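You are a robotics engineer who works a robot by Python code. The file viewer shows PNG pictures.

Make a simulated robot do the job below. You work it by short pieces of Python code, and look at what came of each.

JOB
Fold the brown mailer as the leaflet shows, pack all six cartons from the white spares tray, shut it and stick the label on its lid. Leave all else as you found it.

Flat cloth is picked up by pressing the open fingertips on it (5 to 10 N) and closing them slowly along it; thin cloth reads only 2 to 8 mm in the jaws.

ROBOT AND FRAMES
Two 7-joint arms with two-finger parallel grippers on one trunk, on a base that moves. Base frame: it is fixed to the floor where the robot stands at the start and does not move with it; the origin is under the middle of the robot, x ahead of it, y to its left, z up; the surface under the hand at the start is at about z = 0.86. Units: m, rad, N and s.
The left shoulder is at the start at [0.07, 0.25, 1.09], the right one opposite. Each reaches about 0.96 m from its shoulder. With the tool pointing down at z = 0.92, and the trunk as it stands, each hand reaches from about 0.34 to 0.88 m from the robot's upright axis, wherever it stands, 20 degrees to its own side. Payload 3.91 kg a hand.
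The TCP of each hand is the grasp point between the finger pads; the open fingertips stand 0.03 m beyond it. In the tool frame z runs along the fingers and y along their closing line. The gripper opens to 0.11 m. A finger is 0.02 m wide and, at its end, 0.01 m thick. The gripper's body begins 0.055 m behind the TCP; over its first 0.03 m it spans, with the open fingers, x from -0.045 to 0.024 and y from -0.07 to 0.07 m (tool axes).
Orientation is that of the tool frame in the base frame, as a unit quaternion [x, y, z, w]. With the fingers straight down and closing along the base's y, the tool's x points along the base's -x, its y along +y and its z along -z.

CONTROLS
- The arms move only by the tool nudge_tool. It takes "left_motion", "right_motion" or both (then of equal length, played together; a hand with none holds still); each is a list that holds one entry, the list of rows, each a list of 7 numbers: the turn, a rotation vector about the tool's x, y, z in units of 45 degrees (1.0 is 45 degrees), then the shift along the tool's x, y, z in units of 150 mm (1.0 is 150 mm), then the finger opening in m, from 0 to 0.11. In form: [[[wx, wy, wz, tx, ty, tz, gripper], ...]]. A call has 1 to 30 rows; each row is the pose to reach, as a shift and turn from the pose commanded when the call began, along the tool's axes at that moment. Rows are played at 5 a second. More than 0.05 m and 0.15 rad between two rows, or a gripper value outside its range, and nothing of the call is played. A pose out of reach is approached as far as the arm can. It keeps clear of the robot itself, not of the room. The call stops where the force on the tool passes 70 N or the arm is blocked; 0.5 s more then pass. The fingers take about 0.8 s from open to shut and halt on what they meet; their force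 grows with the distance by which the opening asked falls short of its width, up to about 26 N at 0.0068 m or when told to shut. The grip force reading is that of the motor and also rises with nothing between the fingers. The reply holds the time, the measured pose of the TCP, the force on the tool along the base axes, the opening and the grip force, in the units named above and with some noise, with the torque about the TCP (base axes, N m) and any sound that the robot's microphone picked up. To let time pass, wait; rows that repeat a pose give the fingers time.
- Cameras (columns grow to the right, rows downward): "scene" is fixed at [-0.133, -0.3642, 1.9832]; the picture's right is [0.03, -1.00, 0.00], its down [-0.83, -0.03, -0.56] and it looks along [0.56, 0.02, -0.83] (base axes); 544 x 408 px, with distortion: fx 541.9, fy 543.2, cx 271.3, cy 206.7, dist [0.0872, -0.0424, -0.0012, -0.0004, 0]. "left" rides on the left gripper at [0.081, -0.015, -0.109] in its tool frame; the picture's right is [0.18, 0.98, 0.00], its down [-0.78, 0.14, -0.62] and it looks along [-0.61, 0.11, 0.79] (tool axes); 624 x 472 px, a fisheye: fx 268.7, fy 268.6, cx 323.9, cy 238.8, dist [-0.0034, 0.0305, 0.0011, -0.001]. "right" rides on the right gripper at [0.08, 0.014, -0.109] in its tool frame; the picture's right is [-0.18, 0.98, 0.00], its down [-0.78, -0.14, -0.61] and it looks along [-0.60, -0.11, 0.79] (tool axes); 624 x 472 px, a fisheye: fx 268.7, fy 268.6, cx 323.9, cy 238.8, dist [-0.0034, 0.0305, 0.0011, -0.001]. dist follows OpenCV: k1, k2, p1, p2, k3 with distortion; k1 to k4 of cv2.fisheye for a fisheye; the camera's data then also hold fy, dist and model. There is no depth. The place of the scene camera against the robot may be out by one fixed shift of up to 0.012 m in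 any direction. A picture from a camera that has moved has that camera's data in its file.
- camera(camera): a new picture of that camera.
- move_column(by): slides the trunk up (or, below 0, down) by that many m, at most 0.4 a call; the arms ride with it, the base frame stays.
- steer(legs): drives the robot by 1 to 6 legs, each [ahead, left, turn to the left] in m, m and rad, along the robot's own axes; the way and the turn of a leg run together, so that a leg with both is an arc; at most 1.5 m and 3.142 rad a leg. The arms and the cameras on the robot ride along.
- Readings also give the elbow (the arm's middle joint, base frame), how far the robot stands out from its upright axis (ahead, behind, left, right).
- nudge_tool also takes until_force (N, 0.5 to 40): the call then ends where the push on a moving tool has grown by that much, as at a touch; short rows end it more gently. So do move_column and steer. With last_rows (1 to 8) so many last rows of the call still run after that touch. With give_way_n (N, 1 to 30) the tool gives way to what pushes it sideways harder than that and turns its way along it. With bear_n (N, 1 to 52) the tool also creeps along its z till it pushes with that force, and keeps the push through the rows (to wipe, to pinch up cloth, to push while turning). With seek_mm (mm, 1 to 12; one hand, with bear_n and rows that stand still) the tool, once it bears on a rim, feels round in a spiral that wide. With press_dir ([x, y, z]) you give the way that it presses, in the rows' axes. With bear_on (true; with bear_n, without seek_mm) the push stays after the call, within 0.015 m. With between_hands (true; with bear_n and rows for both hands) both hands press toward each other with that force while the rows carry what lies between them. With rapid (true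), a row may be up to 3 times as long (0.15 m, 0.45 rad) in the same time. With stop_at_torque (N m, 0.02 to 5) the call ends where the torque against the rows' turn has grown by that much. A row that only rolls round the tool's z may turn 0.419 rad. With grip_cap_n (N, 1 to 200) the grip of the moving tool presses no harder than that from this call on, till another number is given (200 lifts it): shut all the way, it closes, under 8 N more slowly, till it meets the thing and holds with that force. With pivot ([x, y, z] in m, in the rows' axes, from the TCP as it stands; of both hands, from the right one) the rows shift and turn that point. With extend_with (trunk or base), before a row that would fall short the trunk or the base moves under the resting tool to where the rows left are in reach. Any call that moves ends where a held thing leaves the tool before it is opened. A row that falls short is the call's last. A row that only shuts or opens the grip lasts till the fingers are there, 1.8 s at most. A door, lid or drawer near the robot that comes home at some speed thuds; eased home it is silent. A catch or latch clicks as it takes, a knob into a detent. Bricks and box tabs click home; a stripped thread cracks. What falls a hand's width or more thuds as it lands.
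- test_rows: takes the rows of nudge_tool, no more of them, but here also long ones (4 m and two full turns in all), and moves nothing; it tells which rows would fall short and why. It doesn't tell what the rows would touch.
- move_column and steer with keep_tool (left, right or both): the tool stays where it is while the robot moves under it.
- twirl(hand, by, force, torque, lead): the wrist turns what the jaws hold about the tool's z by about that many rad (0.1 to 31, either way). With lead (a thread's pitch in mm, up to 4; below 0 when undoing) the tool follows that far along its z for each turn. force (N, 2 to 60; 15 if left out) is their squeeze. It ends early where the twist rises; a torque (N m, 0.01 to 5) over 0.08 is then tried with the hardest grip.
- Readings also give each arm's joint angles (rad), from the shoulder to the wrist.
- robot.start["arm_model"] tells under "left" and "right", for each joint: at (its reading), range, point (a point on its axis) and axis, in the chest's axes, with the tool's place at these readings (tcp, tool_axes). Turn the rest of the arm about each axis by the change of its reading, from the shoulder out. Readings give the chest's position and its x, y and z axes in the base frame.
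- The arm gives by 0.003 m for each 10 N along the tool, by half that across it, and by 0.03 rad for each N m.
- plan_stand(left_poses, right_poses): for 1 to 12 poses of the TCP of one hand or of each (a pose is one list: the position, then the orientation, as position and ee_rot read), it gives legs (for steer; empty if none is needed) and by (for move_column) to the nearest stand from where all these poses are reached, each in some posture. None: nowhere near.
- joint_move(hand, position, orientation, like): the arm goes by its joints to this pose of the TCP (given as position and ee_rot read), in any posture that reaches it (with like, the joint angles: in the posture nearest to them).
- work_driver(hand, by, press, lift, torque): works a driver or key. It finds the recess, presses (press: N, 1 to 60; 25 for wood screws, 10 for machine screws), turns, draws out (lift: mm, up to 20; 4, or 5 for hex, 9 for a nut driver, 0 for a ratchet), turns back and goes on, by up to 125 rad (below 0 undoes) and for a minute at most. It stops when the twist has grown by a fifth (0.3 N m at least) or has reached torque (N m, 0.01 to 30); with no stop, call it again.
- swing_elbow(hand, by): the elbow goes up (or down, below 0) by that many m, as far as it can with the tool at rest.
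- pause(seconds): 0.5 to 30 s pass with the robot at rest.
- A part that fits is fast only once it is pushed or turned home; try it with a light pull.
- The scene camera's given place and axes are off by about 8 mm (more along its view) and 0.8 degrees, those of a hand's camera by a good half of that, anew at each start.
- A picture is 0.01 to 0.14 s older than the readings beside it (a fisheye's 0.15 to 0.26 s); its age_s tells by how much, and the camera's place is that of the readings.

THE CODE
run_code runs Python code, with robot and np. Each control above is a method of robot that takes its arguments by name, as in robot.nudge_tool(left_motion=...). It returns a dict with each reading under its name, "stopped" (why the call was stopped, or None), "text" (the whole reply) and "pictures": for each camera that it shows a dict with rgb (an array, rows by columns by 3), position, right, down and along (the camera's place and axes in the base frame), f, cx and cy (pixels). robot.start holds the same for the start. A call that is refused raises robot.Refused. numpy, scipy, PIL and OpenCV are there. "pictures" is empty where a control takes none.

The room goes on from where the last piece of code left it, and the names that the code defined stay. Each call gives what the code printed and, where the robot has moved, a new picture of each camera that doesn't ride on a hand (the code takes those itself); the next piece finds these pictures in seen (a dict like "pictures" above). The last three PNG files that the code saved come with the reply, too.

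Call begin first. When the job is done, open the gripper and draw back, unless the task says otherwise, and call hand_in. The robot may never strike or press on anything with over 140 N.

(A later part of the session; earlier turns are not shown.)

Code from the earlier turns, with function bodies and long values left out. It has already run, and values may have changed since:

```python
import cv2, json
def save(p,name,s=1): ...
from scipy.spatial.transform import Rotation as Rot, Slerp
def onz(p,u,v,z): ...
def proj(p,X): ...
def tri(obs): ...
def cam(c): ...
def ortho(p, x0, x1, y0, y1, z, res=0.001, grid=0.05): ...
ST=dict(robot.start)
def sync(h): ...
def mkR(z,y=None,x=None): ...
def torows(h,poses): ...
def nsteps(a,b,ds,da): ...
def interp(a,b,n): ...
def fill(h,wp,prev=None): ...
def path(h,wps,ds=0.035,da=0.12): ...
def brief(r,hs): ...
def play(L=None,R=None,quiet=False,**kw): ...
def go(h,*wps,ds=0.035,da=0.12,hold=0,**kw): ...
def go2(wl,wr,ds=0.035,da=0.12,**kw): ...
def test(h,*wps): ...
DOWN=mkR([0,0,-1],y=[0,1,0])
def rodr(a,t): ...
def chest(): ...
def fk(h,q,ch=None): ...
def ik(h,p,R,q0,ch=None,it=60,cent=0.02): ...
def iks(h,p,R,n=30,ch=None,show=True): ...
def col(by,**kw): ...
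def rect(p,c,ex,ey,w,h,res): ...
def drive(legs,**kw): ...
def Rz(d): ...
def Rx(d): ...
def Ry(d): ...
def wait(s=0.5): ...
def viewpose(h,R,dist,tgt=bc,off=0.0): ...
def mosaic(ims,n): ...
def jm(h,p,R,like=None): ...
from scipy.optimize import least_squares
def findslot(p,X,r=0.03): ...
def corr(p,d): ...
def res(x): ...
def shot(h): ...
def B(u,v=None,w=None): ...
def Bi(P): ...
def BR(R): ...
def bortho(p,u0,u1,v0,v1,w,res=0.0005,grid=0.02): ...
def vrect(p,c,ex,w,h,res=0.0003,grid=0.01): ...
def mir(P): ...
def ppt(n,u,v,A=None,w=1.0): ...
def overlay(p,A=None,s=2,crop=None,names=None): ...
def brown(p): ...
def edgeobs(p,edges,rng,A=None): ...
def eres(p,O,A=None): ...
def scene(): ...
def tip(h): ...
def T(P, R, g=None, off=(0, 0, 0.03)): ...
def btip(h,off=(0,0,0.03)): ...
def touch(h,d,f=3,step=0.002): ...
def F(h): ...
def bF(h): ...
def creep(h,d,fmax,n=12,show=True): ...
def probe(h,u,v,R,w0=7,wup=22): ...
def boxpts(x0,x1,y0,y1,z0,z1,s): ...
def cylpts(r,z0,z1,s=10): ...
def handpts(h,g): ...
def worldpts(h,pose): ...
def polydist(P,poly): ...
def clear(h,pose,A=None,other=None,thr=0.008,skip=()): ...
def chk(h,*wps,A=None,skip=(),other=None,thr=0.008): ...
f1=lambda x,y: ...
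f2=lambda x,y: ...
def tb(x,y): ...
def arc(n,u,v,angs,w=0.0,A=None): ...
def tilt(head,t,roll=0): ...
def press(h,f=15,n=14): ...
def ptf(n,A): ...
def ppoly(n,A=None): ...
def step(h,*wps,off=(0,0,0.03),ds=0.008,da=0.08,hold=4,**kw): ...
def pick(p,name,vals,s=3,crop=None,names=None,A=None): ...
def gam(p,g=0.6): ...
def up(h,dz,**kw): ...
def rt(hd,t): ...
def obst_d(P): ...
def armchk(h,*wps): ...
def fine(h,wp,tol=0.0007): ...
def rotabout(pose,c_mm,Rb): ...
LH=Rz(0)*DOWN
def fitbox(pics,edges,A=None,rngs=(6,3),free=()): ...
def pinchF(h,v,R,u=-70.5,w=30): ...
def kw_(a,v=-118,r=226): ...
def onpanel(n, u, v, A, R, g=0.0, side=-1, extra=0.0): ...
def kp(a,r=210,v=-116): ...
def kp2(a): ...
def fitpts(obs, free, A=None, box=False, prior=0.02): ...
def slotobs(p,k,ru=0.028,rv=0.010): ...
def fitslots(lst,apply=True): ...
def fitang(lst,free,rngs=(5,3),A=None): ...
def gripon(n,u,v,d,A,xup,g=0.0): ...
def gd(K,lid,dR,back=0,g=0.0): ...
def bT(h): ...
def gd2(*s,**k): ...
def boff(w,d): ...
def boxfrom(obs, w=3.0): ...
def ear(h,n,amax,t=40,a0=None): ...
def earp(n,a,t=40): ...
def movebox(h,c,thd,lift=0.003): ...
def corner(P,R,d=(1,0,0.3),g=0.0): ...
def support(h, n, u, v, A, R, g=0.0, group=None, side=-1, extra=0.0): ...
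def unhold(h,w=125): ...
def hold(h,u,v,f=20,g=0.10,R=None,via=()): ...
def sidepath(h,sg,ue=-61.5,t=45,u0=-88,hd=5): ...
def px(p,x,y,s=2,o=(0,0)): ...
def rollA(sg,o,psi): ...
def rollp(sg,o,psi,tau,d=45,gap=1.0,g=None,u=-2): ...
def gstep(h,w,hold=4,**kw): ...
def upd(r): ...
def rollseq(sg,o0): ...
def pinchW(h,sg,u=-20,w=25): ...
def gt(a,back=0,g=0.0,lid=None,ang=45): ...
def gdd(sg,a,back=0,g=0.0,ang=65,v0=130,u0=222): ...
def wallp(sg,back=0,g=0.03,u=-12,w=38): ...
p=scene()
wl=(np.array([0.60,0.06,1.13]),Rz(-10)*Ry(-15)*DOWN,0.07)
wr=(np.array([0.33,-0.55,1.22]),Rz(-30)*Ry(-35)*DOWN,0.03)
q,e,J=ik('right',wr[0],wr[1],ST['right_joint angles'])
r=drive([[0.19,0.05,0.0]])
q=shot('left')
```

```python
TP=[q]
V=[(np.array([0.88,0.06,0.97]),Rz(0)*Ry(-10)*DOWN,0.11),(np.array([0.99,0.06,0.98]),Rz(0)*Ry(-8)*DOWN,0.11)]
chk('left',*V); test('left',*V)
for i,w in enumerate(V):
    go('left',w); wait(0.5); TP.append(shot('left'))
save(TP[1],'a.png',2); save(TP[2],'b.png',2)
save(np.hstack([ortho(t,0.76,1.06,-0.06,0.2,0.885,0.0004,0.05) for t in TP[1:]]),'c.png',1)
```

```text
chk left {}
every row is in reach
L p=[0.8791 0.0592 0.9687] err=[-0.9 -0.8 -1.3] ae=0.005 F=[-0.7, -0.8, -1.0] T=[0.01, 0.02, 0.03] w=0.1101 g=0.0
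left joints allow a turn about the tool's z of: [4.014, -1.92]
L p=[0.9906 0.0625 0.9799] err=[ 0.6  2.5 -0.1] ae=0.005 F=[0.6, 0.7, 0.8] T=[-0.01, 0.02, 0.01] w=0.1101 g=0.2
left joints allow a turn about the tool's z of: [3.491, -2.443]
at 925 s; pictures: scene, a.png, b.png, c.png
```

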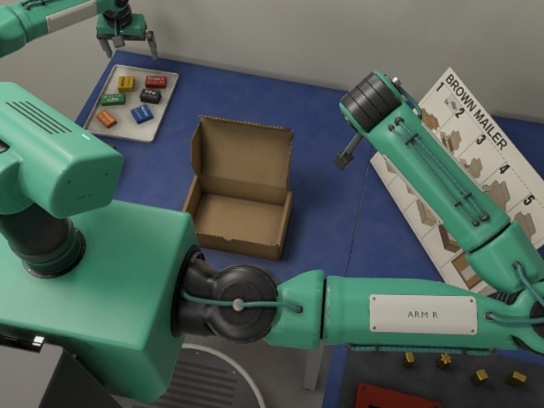

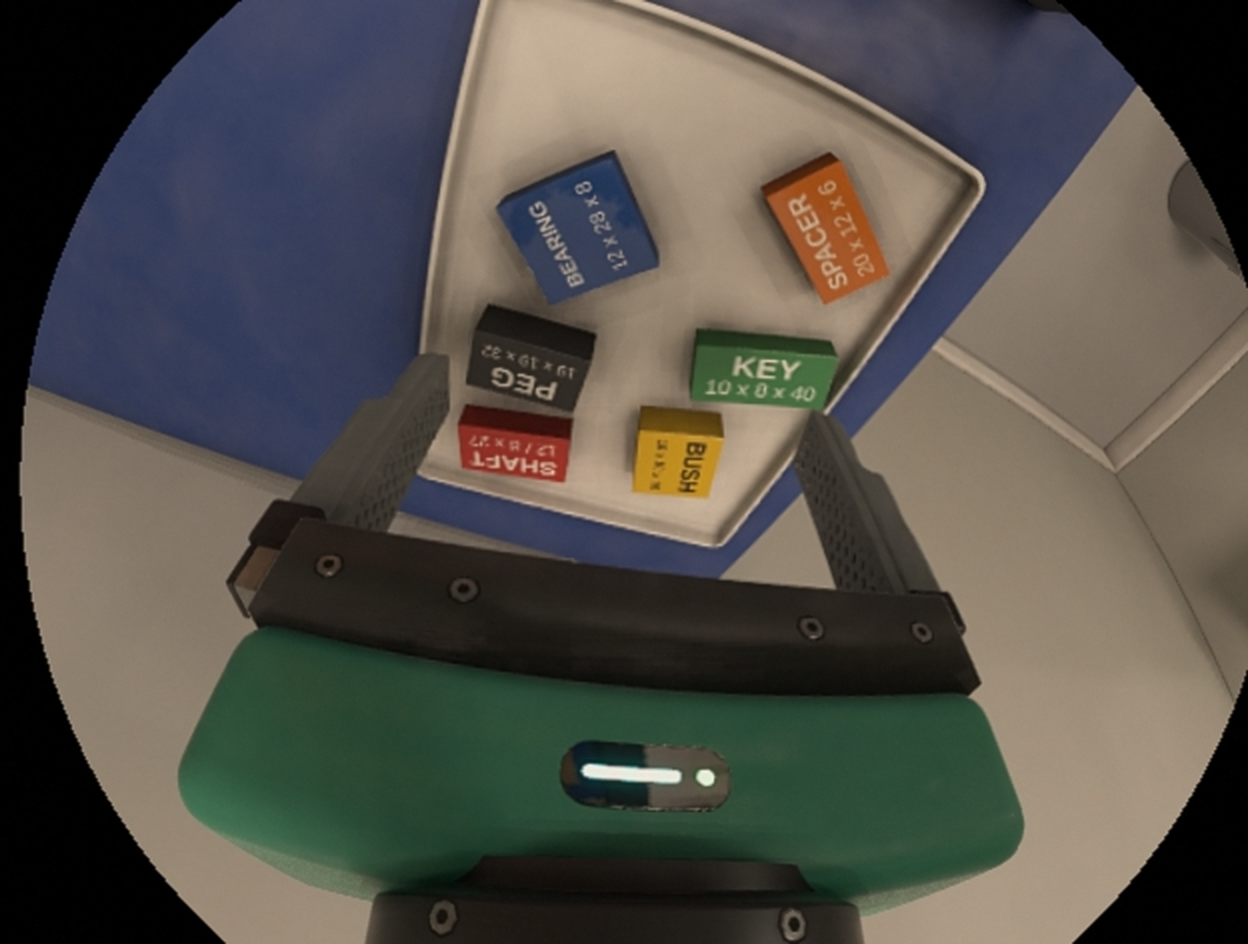

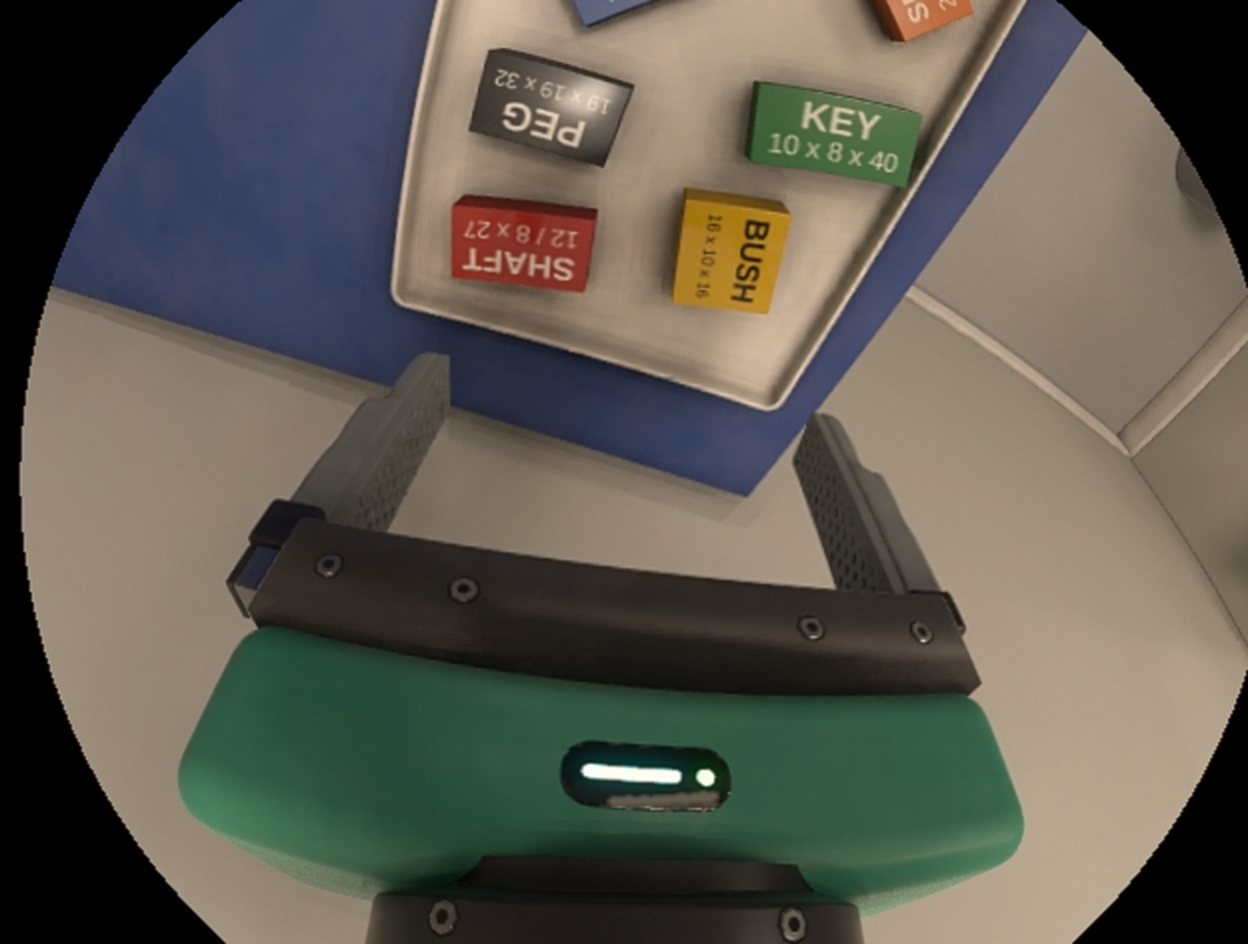

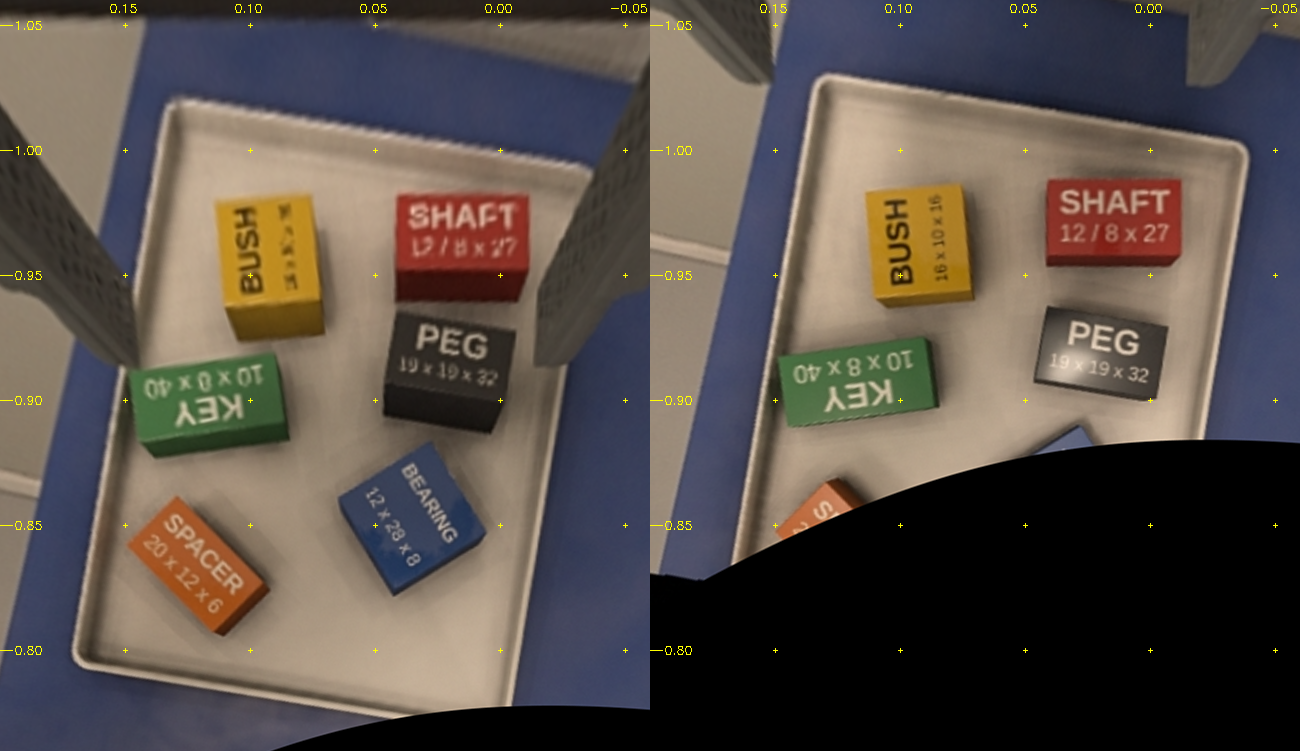

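```python
obs={'red':{1:[(458,423),(572,437),(565,481),(461,470)],2:[(453,205),(597,217),(583,292),(452,277)]},
'yellow':{1:[(637,433),(724,439),(709,497),(633,493)],2:[(682,202),(790,211),(768,312),(673,304)]},
'black':{1:[(474,336),(592,357),(573,410),(466,384)],2:[(490,50),(633,84),(604,165),(470,130)]},
'green':{1:[(695,346),(837,357),(826,409),(692,401)],2:[(757,82),(921,113),(905,186),(750,162)]},
'blue':{1:[(497,209),(615,162),(658,263),(551,304)],0:[(551,226),(606,198),(637,240),(589,268)]},
'orange':{1:[(768,197),(839,165),(888,275),(827,303)],0:[(690,194),(725,175),(768,220),(738,245)]}}
CT={}
for n,o in obs.items():
    P=np.array([tri([(TP[k],(v[i][0]+.5)/2-.5,(v[i][1]+.5)/2-.5) for k,v in o.items()])[0] for i in range(4)])
    def rectpts(x):
        c=np.array([x[0],x[1],x[2]]);a=np.array([np.cos(x[3]),np.sin(x[3]),0]);b=np.array([-a[1],a[0],0])
        return np.array([c-a*x[4]/2-b*x[5]/2,c+a*x[4]/2-b*x[5]/2,c+a*x[4]/2+b*x[5]/2,c-a*x[4]/2+b*x[5]/2])
    e=P[1]-P[0]; x0=[*P.mean(0),np.arctan2(e[1],e[0]),np.linalg.norm(e),-np.linalg.norm(P[2]-P[1])]
    s=least_squares(lambda x:np.concatenate([(proj(TP[k],rectpts(x))-((np.array(v)+.5)/2-.5)).ravel() for k,v in o.items()]),x0,x_scale=[1,1,1,20,1,1])
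    x=s.x; CT[n]=dict(c=x[:3],a=np.degrees(x[3]),L=abs(x[4]),W=abs(x[5]),P=rectpts(x))
    print(n,x[:3].round(4),round(np.degrees(x[3]),1),np.round(np.abs(x[4:])*1000,1),'res',np.abs(s.fun).max().round(1))
for a,b in (((717,546),(771,408)),((420,474),(394,300))):
    print('rim',tri([(TP[1],a[0]/2,a[1]/2),(TP[2],b[0]/2,b[1]/2)]))
print('red bottom',tri([(TP[1],466/2,407/2),(TP[2],463/2,196/2)]),'yellow bottom',tri([(TP[1],642/2,406/2),(TP[2],686/2,189/2)]))
print('table corner',tri([(TP[0],724/2,453/2),(TP[2],748/2,496/2)]))
```

```text
red [0.9767 0.0133 0.8756] 90.3 [56.1 32.5] res 1.3
yellow [0.9654 0.0941 0.8803] 97.0 [39.9 43.1] res 1.1
black [0.9187 0.0198 0.8836] 82.1 [48.9 29.2] res 2.7
green [0.9078 0.121  0.8756] 98.8 [62.3 29.6] res 1.8
blue [0.8517 0.0364 0.8912] 121.6 [41.8 39.5] res 1.6
orange [0.8383 0.1271 0.8742] 134.6 [28.  50.4] res 2.2
rim (array([1.04  , 0.1381, 0.8697]), [0.0003, 0.0003])
rim (array([ 1.0085, -0.0427,  0.8716]), [0.0014, 0.0014])
red bottom (array([ 0.9613, -0.0139,  0.8631]), [0.0006, 0.0006]) yellow bottom (array([0.9464, 0.074 , 0.8611]), [0.0001, 0.0001])
table corner (array([1.1199, 0.1539, 0.853 ]), [0.0, 0.0])
at 925 s; pictures: none, as the robot has not moved
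```

```python
TL=13
def Rp(yaw): return Rz(yaw)*Ry(-TL)*DOWN
def tipw(P,R,g): return (np.array(P,float)-R.apply([0,0,0.03]),R,g)
PK={'orange':((0.837,0.126),44.6,0.028,(33,-62)),'blue':((0.8545,0.037),31.6,0.043,(33,-5)),'yellow':((0.9645,0.0935),7,0.040,(33,60)),
    'black':((0.918,0.020),-97.9,0.030,(-28,-58)),'green':((0.907,0.120),-81.2,0.030,(-25,0)),'red':((0.9755,0.0135),-89.7,0.0325,(-27,58))}
ZT=0.868
def pickp(n,dz=0,g=None):
    c,yaw,W,_=PK[n]; return tipw([c[0],c[1],ZT+dz],Rp(yaw),g)
def placep(n,dz=0,g=None):
    u,v=PK[n][3]; return T((u-min(dz,0.12)*1000*0.2,v,(ZT-0.86+dz)*1000+1.5),Ry(-TL)*LH,g)
for n in PK:
    print(n); W=PK[n][2]
    wps=[pickp(n,0.08,W+0.014),pickp(n,0,W+0.014),pickp(n,0.2),placep(n,0.2),placep(n,0.1),placep(n,0,W+0.008)]
    test('left',*wps)
    print([clear('left',placep(n,dz,W+0.008),thr=0.015,skip=('base','table')) for dz in (0,0.04,0.08,0.12,0.2)])
```

```text
orange
every row is in reach
[{'fm-sR': np.float64(13.3), 'fm-iR': np.float64(13.3), 'body-oR': np.float64(9.1), 'body-sR': np.float64(9.0), 'body-iR': np.float64(9.2)}, {'fm-sR': np.float64(14.9), 'fm-iR': np.float64(14.9)}, {}, {}, {}]
blue
every row is in reach
[{}, {}, {}, {}, {}]
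yellow
every row is in reach
[{'fp-eKL': np.float64(13.5), 'fp-sL': np.float64(9.6), 'fp-iL': np.float64(9.6), 'body-oL': np.float64(9.1), 'body-sL': np.float64(9.0), 'body-iL': np.float64(9.1)}, {'fp-sL': np.float64(11.1), 'fp-iL': np.float64(11.1)}, {}, {}, {}]
black
every row is in reach
[{'body-F': np.float64(9.6), 'body-eFR': np.float64(12.3), 'body-oR': np.float64(9.5), 'body-sR': np.float64(9.0), 'body-iR': np.float64(9.3)}, {}, {}, {}, {}]
green
every row is in reach
[{'body-F': np.float64(10.8)}, {}, {}, {}, {}]
red
every row is in reach
[{'body-F': np.float64(9.9), 'body-eFL': np.float64(12.3), 'body-oL': np.float64(9.5), 'body-sL': np.float64(9.0), 'body-iL': np.float64(9.3)}, {}, {}, {}, {}]
at 925 s; pictures: scene
```

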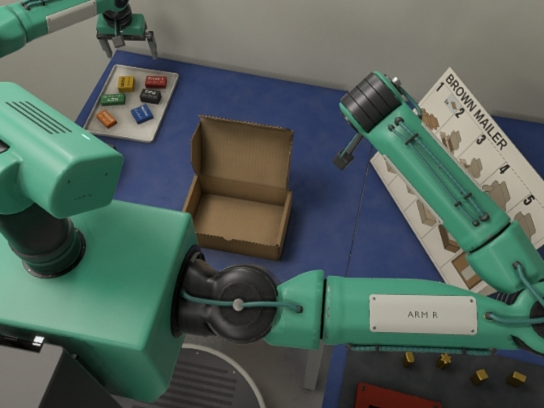

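```python
def look(n,dz=0.045,z=0.881):
    W=PK[n][2]; go('left',pickp(n,dz+0.04,W+0.016),quiet=True); go('left',pickp(n,dz),quiet=True); fine('left',pickp(n,dz,W+0.016)); wait(0.5)
    q=shot('left'); c,yaw=PK[n][:2]; res=0.00025
    im=ortho(q,c[0]-0.07,c[0]+0.07,c[1]-0.07,c[1]+0.07,z,res,0)
    Z=Rz(yaw)
    for s in (1,-1):
        P=Z.apply([[-0.01,s*(W/2+0.008),0],[0.01,s*(W/2+0.008),0],[0.01,s*(W/2+0.018),0],[-0.01,s*(W/2+0.018),0]])
        cv2.polylines(im,[np.int32(np.c_[(0.07-P[:,1])/res,(0.07-P[:,0])/res])],True,(0,255,255),1)
    cv2.drawMarker(im,(280,280),(0,255,255),cv2.MARKER_CROSS,20,1)
    return q,im
q,im=look('orange'); save(im,'a.png',1); save(q,'b.png',1.5)
```

```text
at 930 s; pictures: scene, a.png, b.png
```

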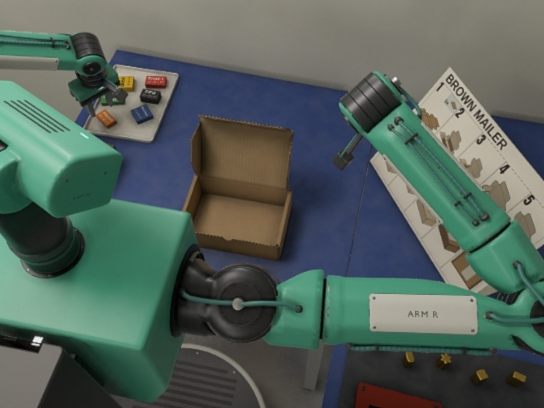

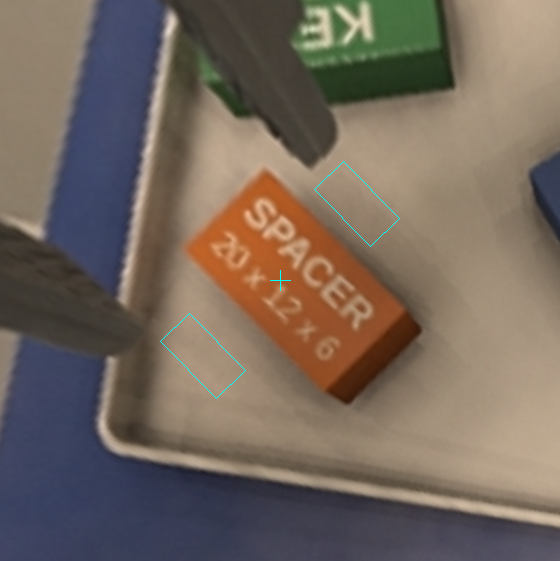

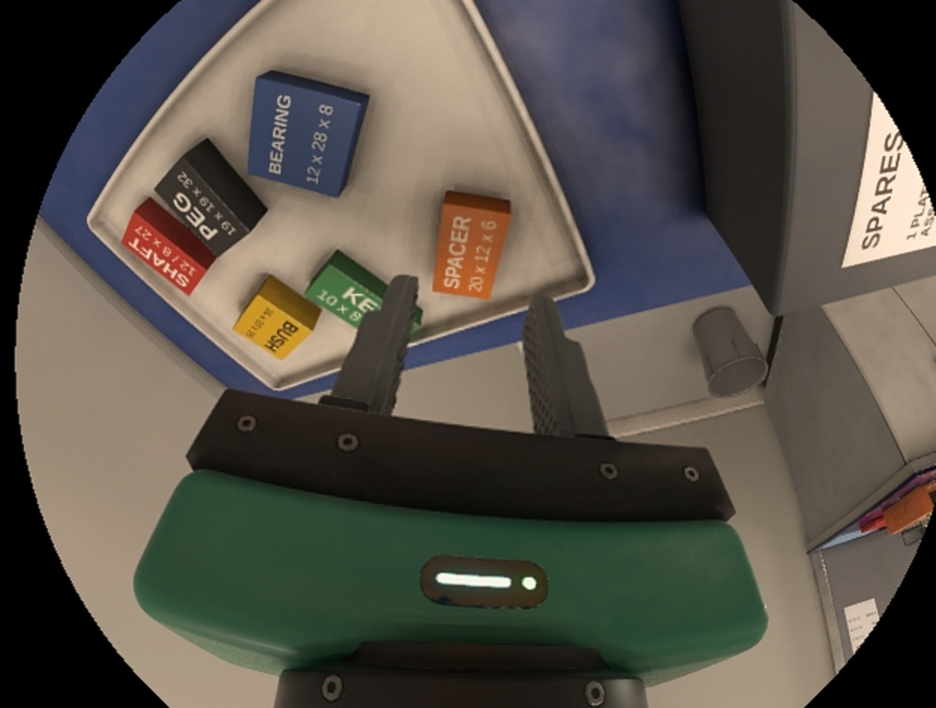

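```python
def setc(n,c,yaw=None,W=None):
    a=list(PK[n]); a[0]=c
    if yaw is not None: a[1]=yaw
    if W is not None: a[2]=W
    PK[n]=tuple(a)
def grab(n,extra=0.016):
    W=PK[n][2]; fine('left',pickp(n,0.03,W+extra))
    r=go('left',pickp(n,0.0),ds=0.005,hold=2,until_force=4); 
    if r['stopped']: print('STOP',r['stopped']); return False
    print('tipz',(np.array(ST['left_position'])+Rot.from_quat(ST['left_ee_rot']).apply([0,0,0.03])).round(4))
    go('left',(None,None,0.0),hold=6,grip_cap_n=14)
    go('left',pickp(n,0.02),ds=0.007,quiet=True); go('left',pickp(n,0.10),ds=0.025,hold=2)
    return ST['left_width']>W-0.008
setc('orange',(0.8385,0.124)); print(grab('orange')); save(shot('left'),'b.png',1.5)
```

```text
L p=[0.832  0.1212 0.8988] err=[-1.7  1.9  1.6] ae=0.005 F=[-0.35, -0.15, -0.03] T=[0.01, 0.01, 0.02] w=0.0433 g=0.1
left joints allow a turn about the tool's z of: [4.887, -1.047]
tipz [0.8369 0.126  0.8696]
L p=[0.8317 0.1208 0.8986] err=[-2.   1.5  1.4] ae=0.008 F=[0.07, -0.06, 0.27] T=[0.04, 0.0, 0.03] w=0.0295 g=11.6
left joints allow a turn about the tool's z of: [4.887, -1.047]
L p=[0.8304 0.1187 0.9983] err=[-3.3 -0.6  1.1] ae=0.007 F=[0.65, -0.1, 0.19] T=[0.03, 0.02, -0.03] w=0.0295 g=11.9
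left joints allow a turn about the tool's z of: [4.887, -1.047]
True
at 939 s; pictures: scene, b.png
```

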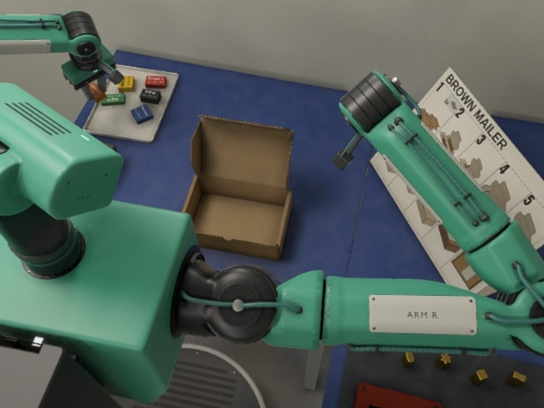

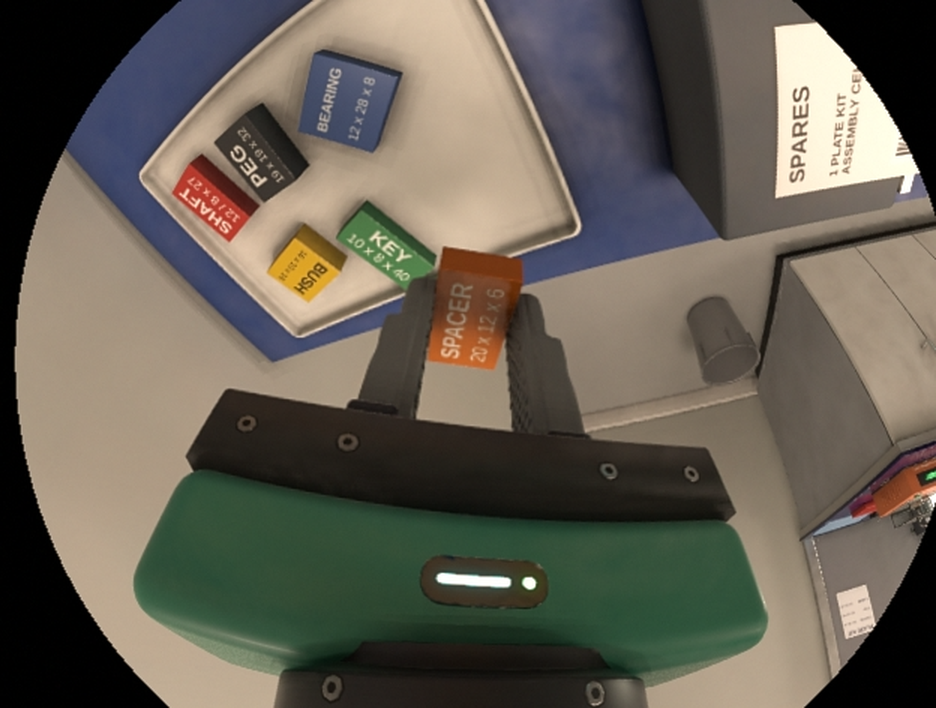

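```python
VIA=tipw([0.57,0.0,1.02],Rp(-10),None)
def carry(n):
    W=[pickp(n,0.15),VIA,placep(n,0.15),placep(n,0.10)]
    c=chk('left',*W,thr=0.015)
    if any(v[0]<8 for v in c.values()): raise Exception('close')
    r=go('left',*W,ds=0.035,da=0.12); fine('left',placep(n,0.10)); return r
carry('orange'); wait(0.5)
q=shot('left'); save(overlay(q,s=1.5),'b.png',1); print(ST['left_joint angles'],ST['left_elbow'])
```

```text
chk left {}
L p=[ 0.5221 -0.308   0.9981] err=[ 1.4 -2.8 -0.6] ae=0.006 F=[0.3, 0.1, -0.3] T=[0.01, 0.02, -0.02] w=0.0292 g=13.2
left joints allow a turn about the tool's z of: [4.887, -1.047]
[1.808, -0.213, -1.878, 1.73, 1.527, -1.258, 1.946] [0.611, 0.0217, 1.3192]
at 947 s; pictures: scene, b.png
```

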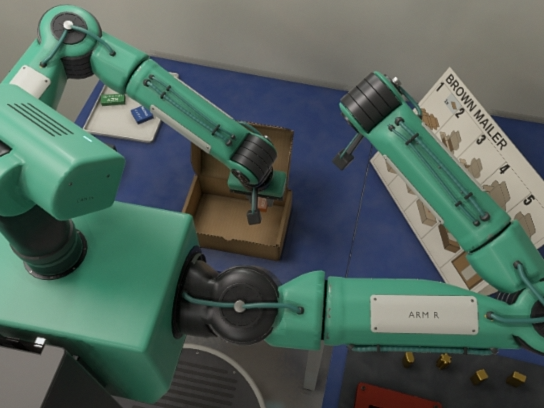

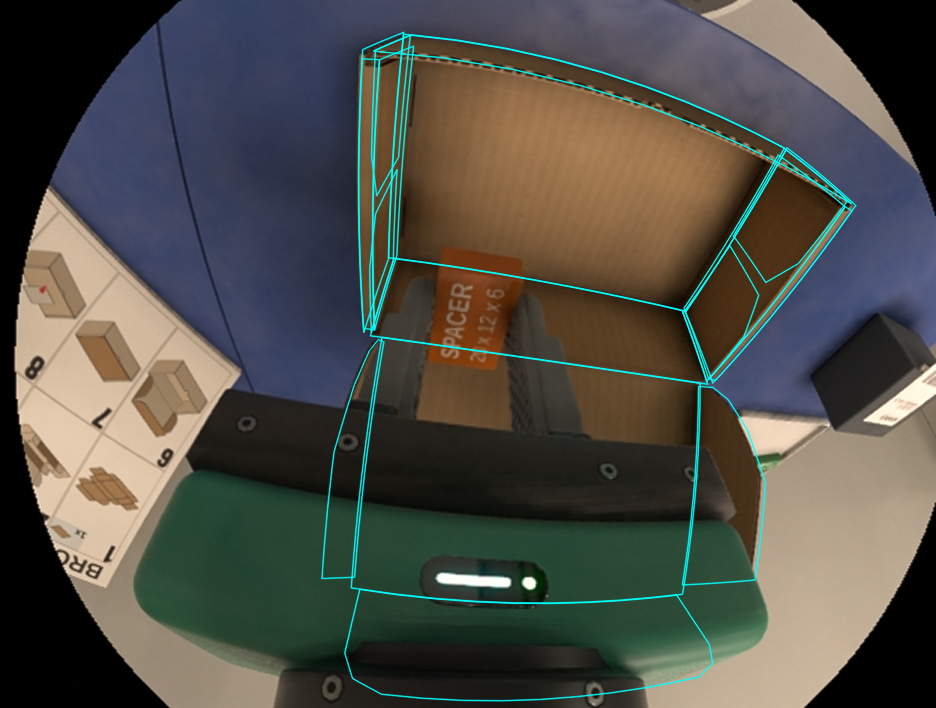

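```python
def put(n):
    W=ST['left_width']
    go('left',placep(n,0.02),ds=0.02,quiet=True); fine('left',placep(n,0.015))
    r=go('left',placep(n,-0.002),ds=0.004,hold=1,until_force=2.5,quiet=True); print('put',r['stopped'],btip('left'),bF('left'))
    sync('left'); go('left',(None,None,W+0.008),hold=5,quiet=True)
    print(ST['left_width'])
    go('left',placep(n,0.03),ds=0.01,quiet=True); go('left',placep(n,0.11),ds=0.025,quiet=True)
    wait(0.5); return shot('left')
q=put('orange'); save(q,'b.png',1.5)
```

```text
put None [ 34.9 -62.9   8.8] [1.3 0.1 0.2]
0.0374
at 956 s; pictures: scene, b.png
```

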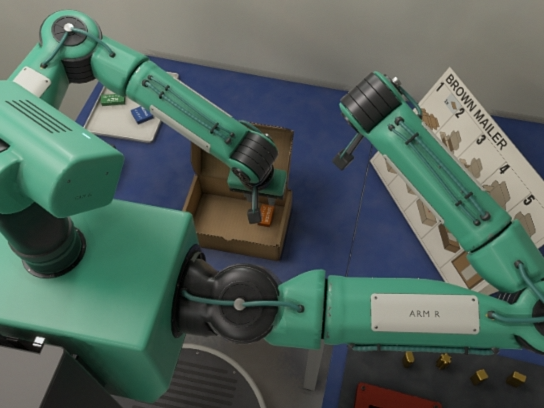

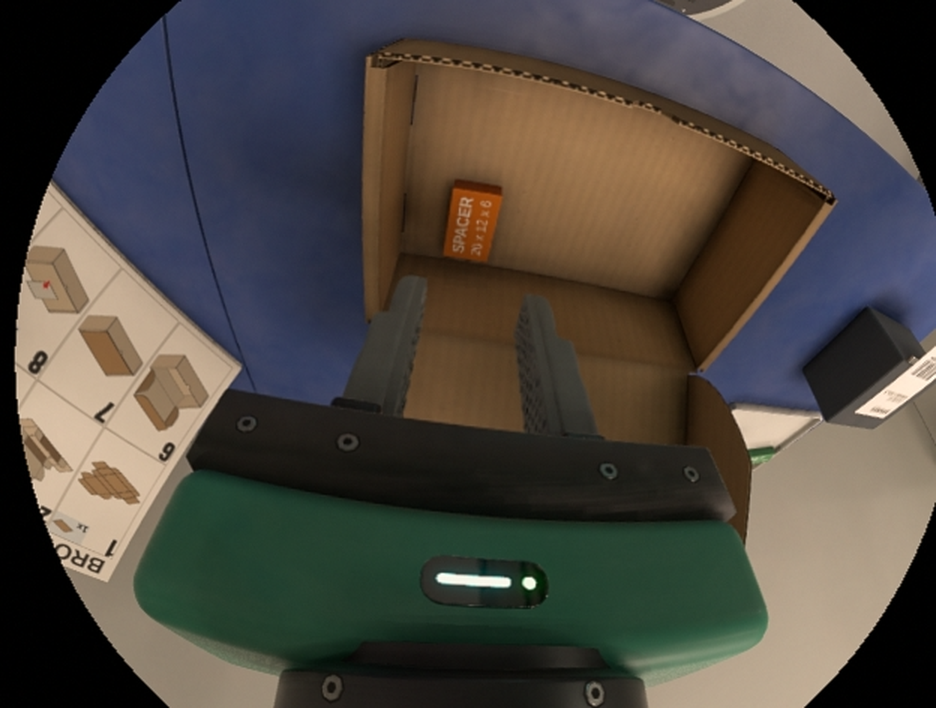

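```python
def back(prev,n):
    W=[placep(prev,0.15),VIA,pickp(n,0.15)]
    c=chk('left',*W,thr=0.015)
    if any(v[0]<8 for v in c.values()): raise Exception('close')
    go('left',*W,quiet=True)
back('orange','blue'); q,im=look('blue',z=0.879); save(im,'a.png',1)
```

```text
chk left {}
at 965 s; pictures: scene, a.png
```

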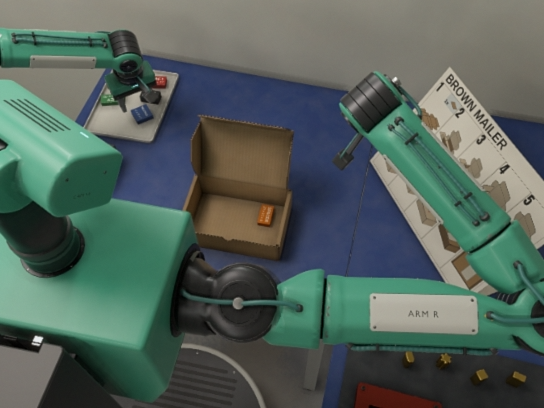

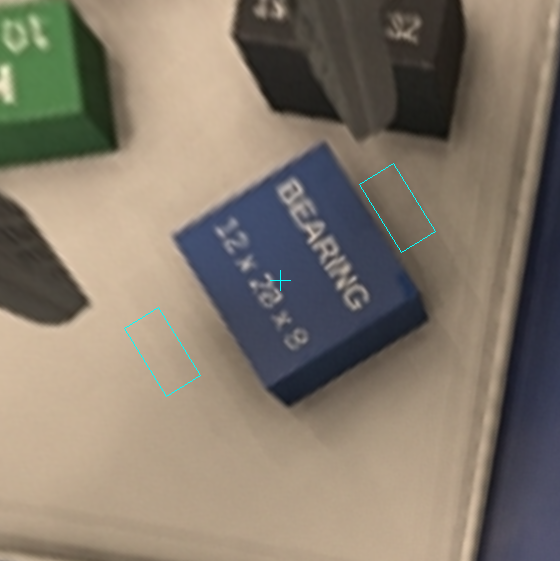

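```python
setc('blue',(0.858,0.0345))
if grab('blue'):
    carry('blue'); q=put('blue'); save(q,'b.png',1.5)
    back('blue','yellow'); q,im=look('yellow',z=0.882); save(im,'a.png',1)
```

```text
L p=[0.8518 0.0329 0.8983] err=[-0.5  1.9  1.1] ae=0.004 F=[-0.15, -0.14, -0.33] T=[-0.01, 0.0, -0.05] w=0.0592 g=0.1
left joints allow a turn about the tool's z of: [4.712, -1.222]
tipz [0.8576 0.0363 0.8691]
L p=[0.8522 0.0328 0.8986] err=[-0.1  1.8  1.4] ae=0.005 F=[-0.07, 0.0, 0.14] T=[0.0, -0.02, 0.02] w=0.0452 g=12.7
left joints allow a turn about the tool's z of: [4.712, -1.222]
L p=[0.8528 0.0317 0.9971] err=[ 0.5  0.7 -0.1] ae=0.005 F=[-0.48, 0.49, 0.21] T=[0.01, -0.02, 0.03] w=0.0452 g=12.0
left joints allow a turn about the tool's z of: [4.712, -1.222]
chk left {}
L p=[ 0.5321 -0.2479  0.999 ] err=[1.5 1.1 0.3] ae=0.006 F=[0.7, 0.0, 0.0] T=[0.01, -0.01, -0.01] w=0.0452 g=11.7
left joints allow a turn about the tool's z of: [4.887, -1.047]
L p=[ 0.5467 -0.2531  0.8975] err=[-4.  -0.5  0.8] ae=0.006 F=[1.6, 0.6, 0.7] T=[0.01, -0.01, 0.0] w=0.0452 g=12.1
STOP stopped in row 6 (left hand): the force on the tool changed by as much as was asked; the commanded pose now lies on the row's line, as far along as the tool got left joints allow a turn about the tool's z of: [4.887, -1.745] | stopped in row 6 (left hand): the force on the tool changed by as much as was asked; the commanded pose now lies on the row's line, as far along as the tool got
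put stopped in row 6 (left hand): the force on the tool changed by as much as was asked; the commanded pose now lies on the row's line, as far along as the tool got [29.4 -6.3  8.2] [1.5 0.9 0.7]
0.0532
chk left {}
at 997 s; pictures: scene, b.png, a.png
```

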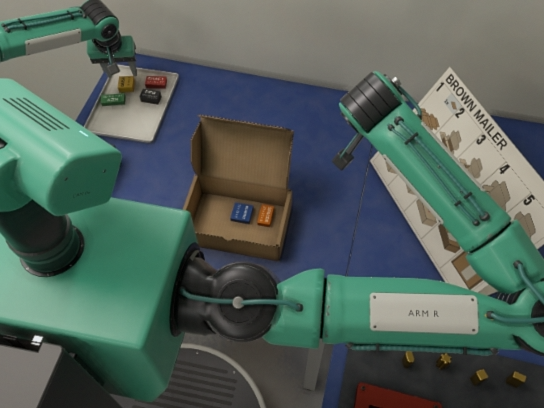

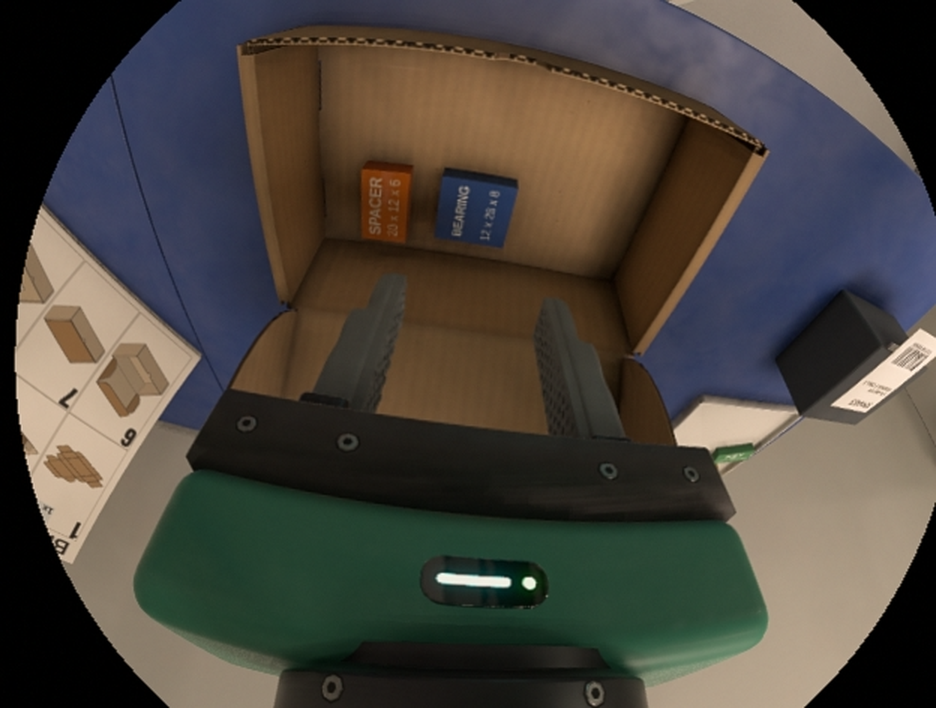

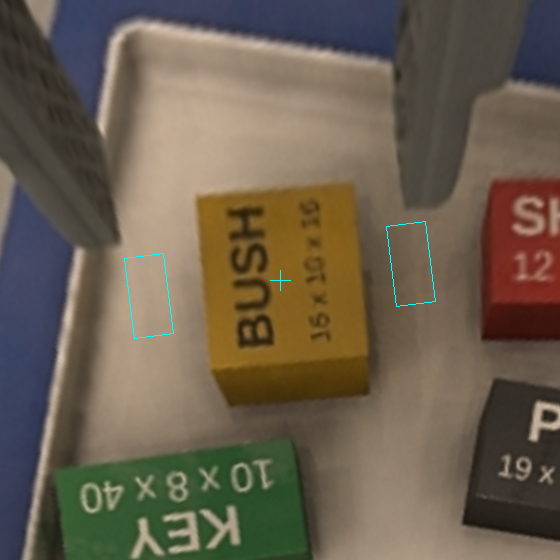

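```python
if grab('yellow'):
    carry('yellow'); q=put('yellow'); save(q,'b.png',1.5)
    back('yellow','green'); q,im=look('green',z=0.879); save(im,'a.png',1)
```

```text
L p=[0.9599 0.0926 0.898 ] err=[ 2.1 -0.1  0.8] ae=0.001 F=[-0.18, -0.02, 0.02] T=[0.01, 0.01, 0.02] w=0.0564 g=0.0
left joints allow a turn about the tool's z of: [3.84, -2.094]
tipz [0.9666 0.0934 0.8688]
L p=[0.9593 0.0941 0.8973] err=[1.5 1.4 0.1] ae=0.009 F=[-0.06, 0.2, -0.02] T=[0.04, -0.01, 0.02] w=0.0398 g=12.7
left joints allow a turn about the tool's z of: [3.84, -2.094]
L p=[0.9603 0.0944 0.9977] err=[2.5 1.7 0.5] ae=0.009 F=[-0.55, -0.17, -0.4] T=[-0.04, 0.01, 0.0] w=0.0398 g=12.1
left joints allow a turn about the tool's z of: [3.84, -2.094]
chk left {}
L p=[ 0.5444 -0.188   1.0002] err=[ 2.5 -3.   1.5] ae=0.005 F=[-0.5, -0.5, -0.7] T=[0.0, 0.04, -0.02] w=0.0398 g=12.3
left joints allow a turn about the tool's z of: [4.887, -1.047]
put None [34.  60.1  8.8] [ 0.6  0.6 -0.4]
0.0475
chk left {}
at 1029 s; pictures: scene, b.png, a.png
```

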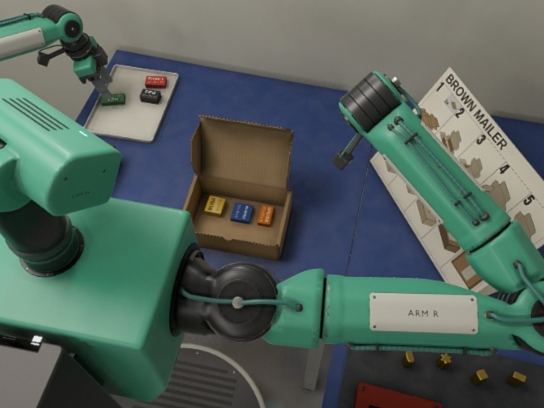

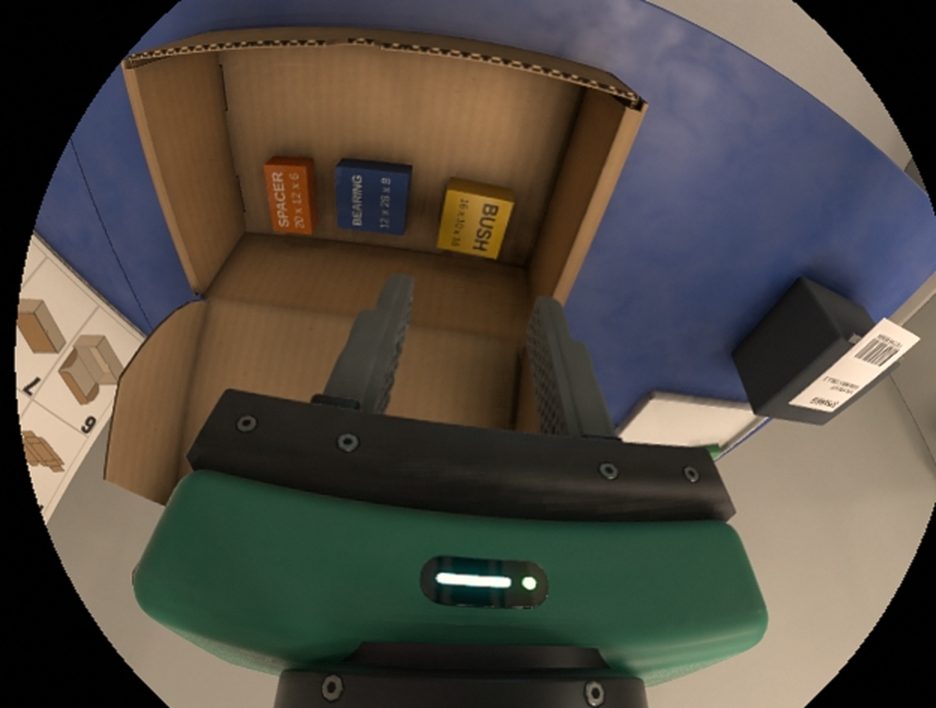

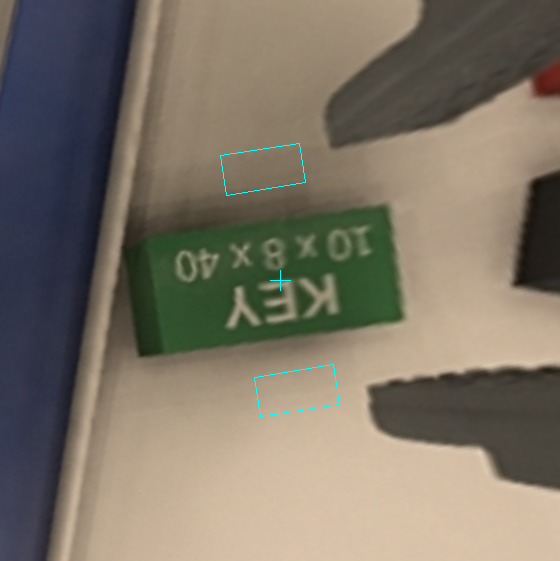

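```python
setc('green',(0.907,0.121))
PK['green']=PK['green'][:3]+((-27,0),)
if grab('green'):
    carry('green'); q=put('green'); save(q,'b.png',1.5)
    back('green','black'); q,im=look('black',z=0.886); save(im,'a.png',1)
```

```text
L p=[0.9059 0.128  0.8969] err=[-0.1  0.3 -0.3] ae=0.007 F=[0.05, -0.14, 0.03] T=[-0.02, 0.0, 0.0] w=0.0457 g=0.1
left joints allow a turn about the tool's z of: [2.094, -4.014]
tipz [0.907  0.1215 0.8676]
L p=[0.9062 0.1271 0.8967] err=[ 0.2 -0.6 -0.5] ae=0.004 F=[0.07, 0.07, 0.23] T=[0.02, 0.01, 0.01] w=0.029 g=12.9
left joints allow a turn about the tool's z of: [2.094, -4.014]
L p=[0.9062 0.1274 0.9969] err=[ 0.2 -0.3 -0.3] ae=0.005 F=[0.37, 0.12, 0.04] T=[-0.01, -0.01, 0.03] w=0.029 g=12.6
left joints allow a turn about the tool's z of: [2.269, -4.014]
chk left {}
L p=[ 0.47   -0.2336  1.0002] err=[-2.4  0.1  1.5] ae=0.008 F=[0.1, -0.4, -0.1] T=[0.04, 0.0, 0.02] w=0.029 g=12.6
left joints allow a turn about the tool's z of: [5.061, -0.873]
put None [-28.4  -0.1   9.1] [-0.3  0.6  0.3]
0.0373
chk left {}
at 1062 s; pictures: scene, b.png, a.png
```

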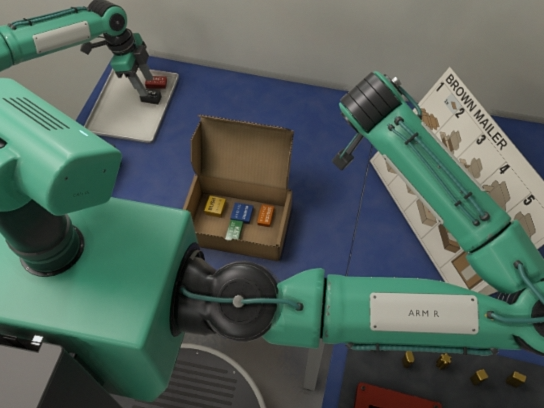

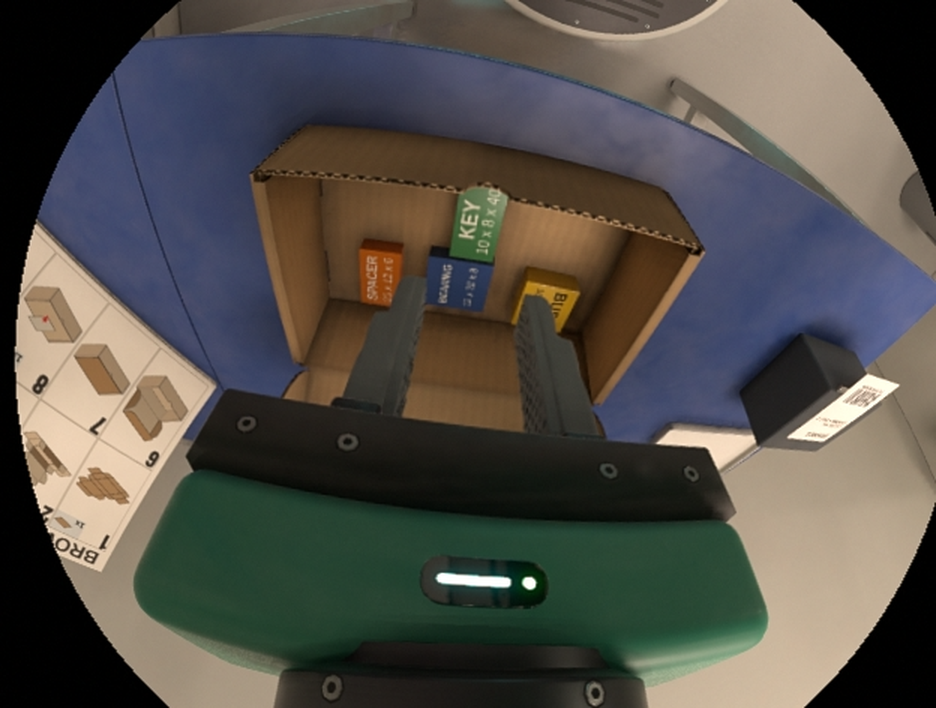

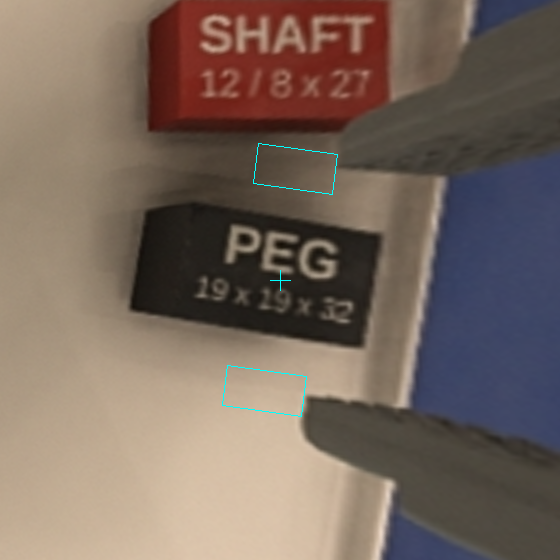

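```python
setc('black',(0.9185,0.020))
if grab('black',0.011):
    carry('black'); q=put('black'); save(q,'b.png',1.5)
    back('black','red'); q,im=look('red',z=0.88); save(im,'a.png',1)
```

```text
L p=[0.9203 0.027  0.8983] err=[0.9 0.3 1.1] ae=0.009 F=[-0.36, 0.0, 0.21] T=[-0.03, 0.07, 0.01] w=0.0413 g=0.0
left joints allow a turn about the tool's z of: [1.92, -4.189]
tipz [0.9196 0.0202 0.8691]
L p=[0.9202 0.0269 0.8984] err=[0.8 0.2 1.2] ae=0.005 F=[-0.18, 0.03, 0.07] T=[0.02, 0.0, 0.02] w=0.0292 g=12.7
left joints allow a turn about the tool's z of: [1.92, -4.189]
L p=[0.9198 0.0268 0.9986] err=[0.4 0.1 1.4] ae=0.003 F=[-0.28, 0.02, -0.2] T=[0.0, 0.02, -0.02] w=0.0292 g=12.3
left joints allow a turn about the tool's z of: [1.92, -4.189]
chk left {}
L p=[ 0.4635 -0.2904  0.9985] err=[ 2.1  0.2 -0.2] ae=0.007 F=[0.8, 0.2, -0.2] T=[0.01, 0.0, 0.02] w=0.0292 g=12.0
left joints allow a turn about the tool's z of: [5.061, -0.873]
L p=[ 0.4805 -0.2964  0.8976] err=[-0.9 -2.2  0.9] ae=0.006 F=[-0.4, 0.0, -1.2] T=[0.0, -0.01, 0.04] w=0.0292 g=12.3
STOP stopped in row 6 (left hand): the force on the tool changed by as much as was asked; the commanded pose now lies on the row's line, as far along as the tool got left joints allow a turn about the tool's z of: [5.061, -1.571] | stopped in row 6 (left hand): the force on the tool changed by as much as was asked; the commanded pose now lies on the row's line, as far along as the tool got
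put stopped in row 6 (left hand): the force on the tool changed by as much as was asked; the commanded pose now lies on the row's line, as far along as the tool got [-28.1 -60.3   8.4] [-0.4 -0.1 -1.2]
0.0373
chk left {}
at 1096 s; pictures: scene, b.png, a.png
```

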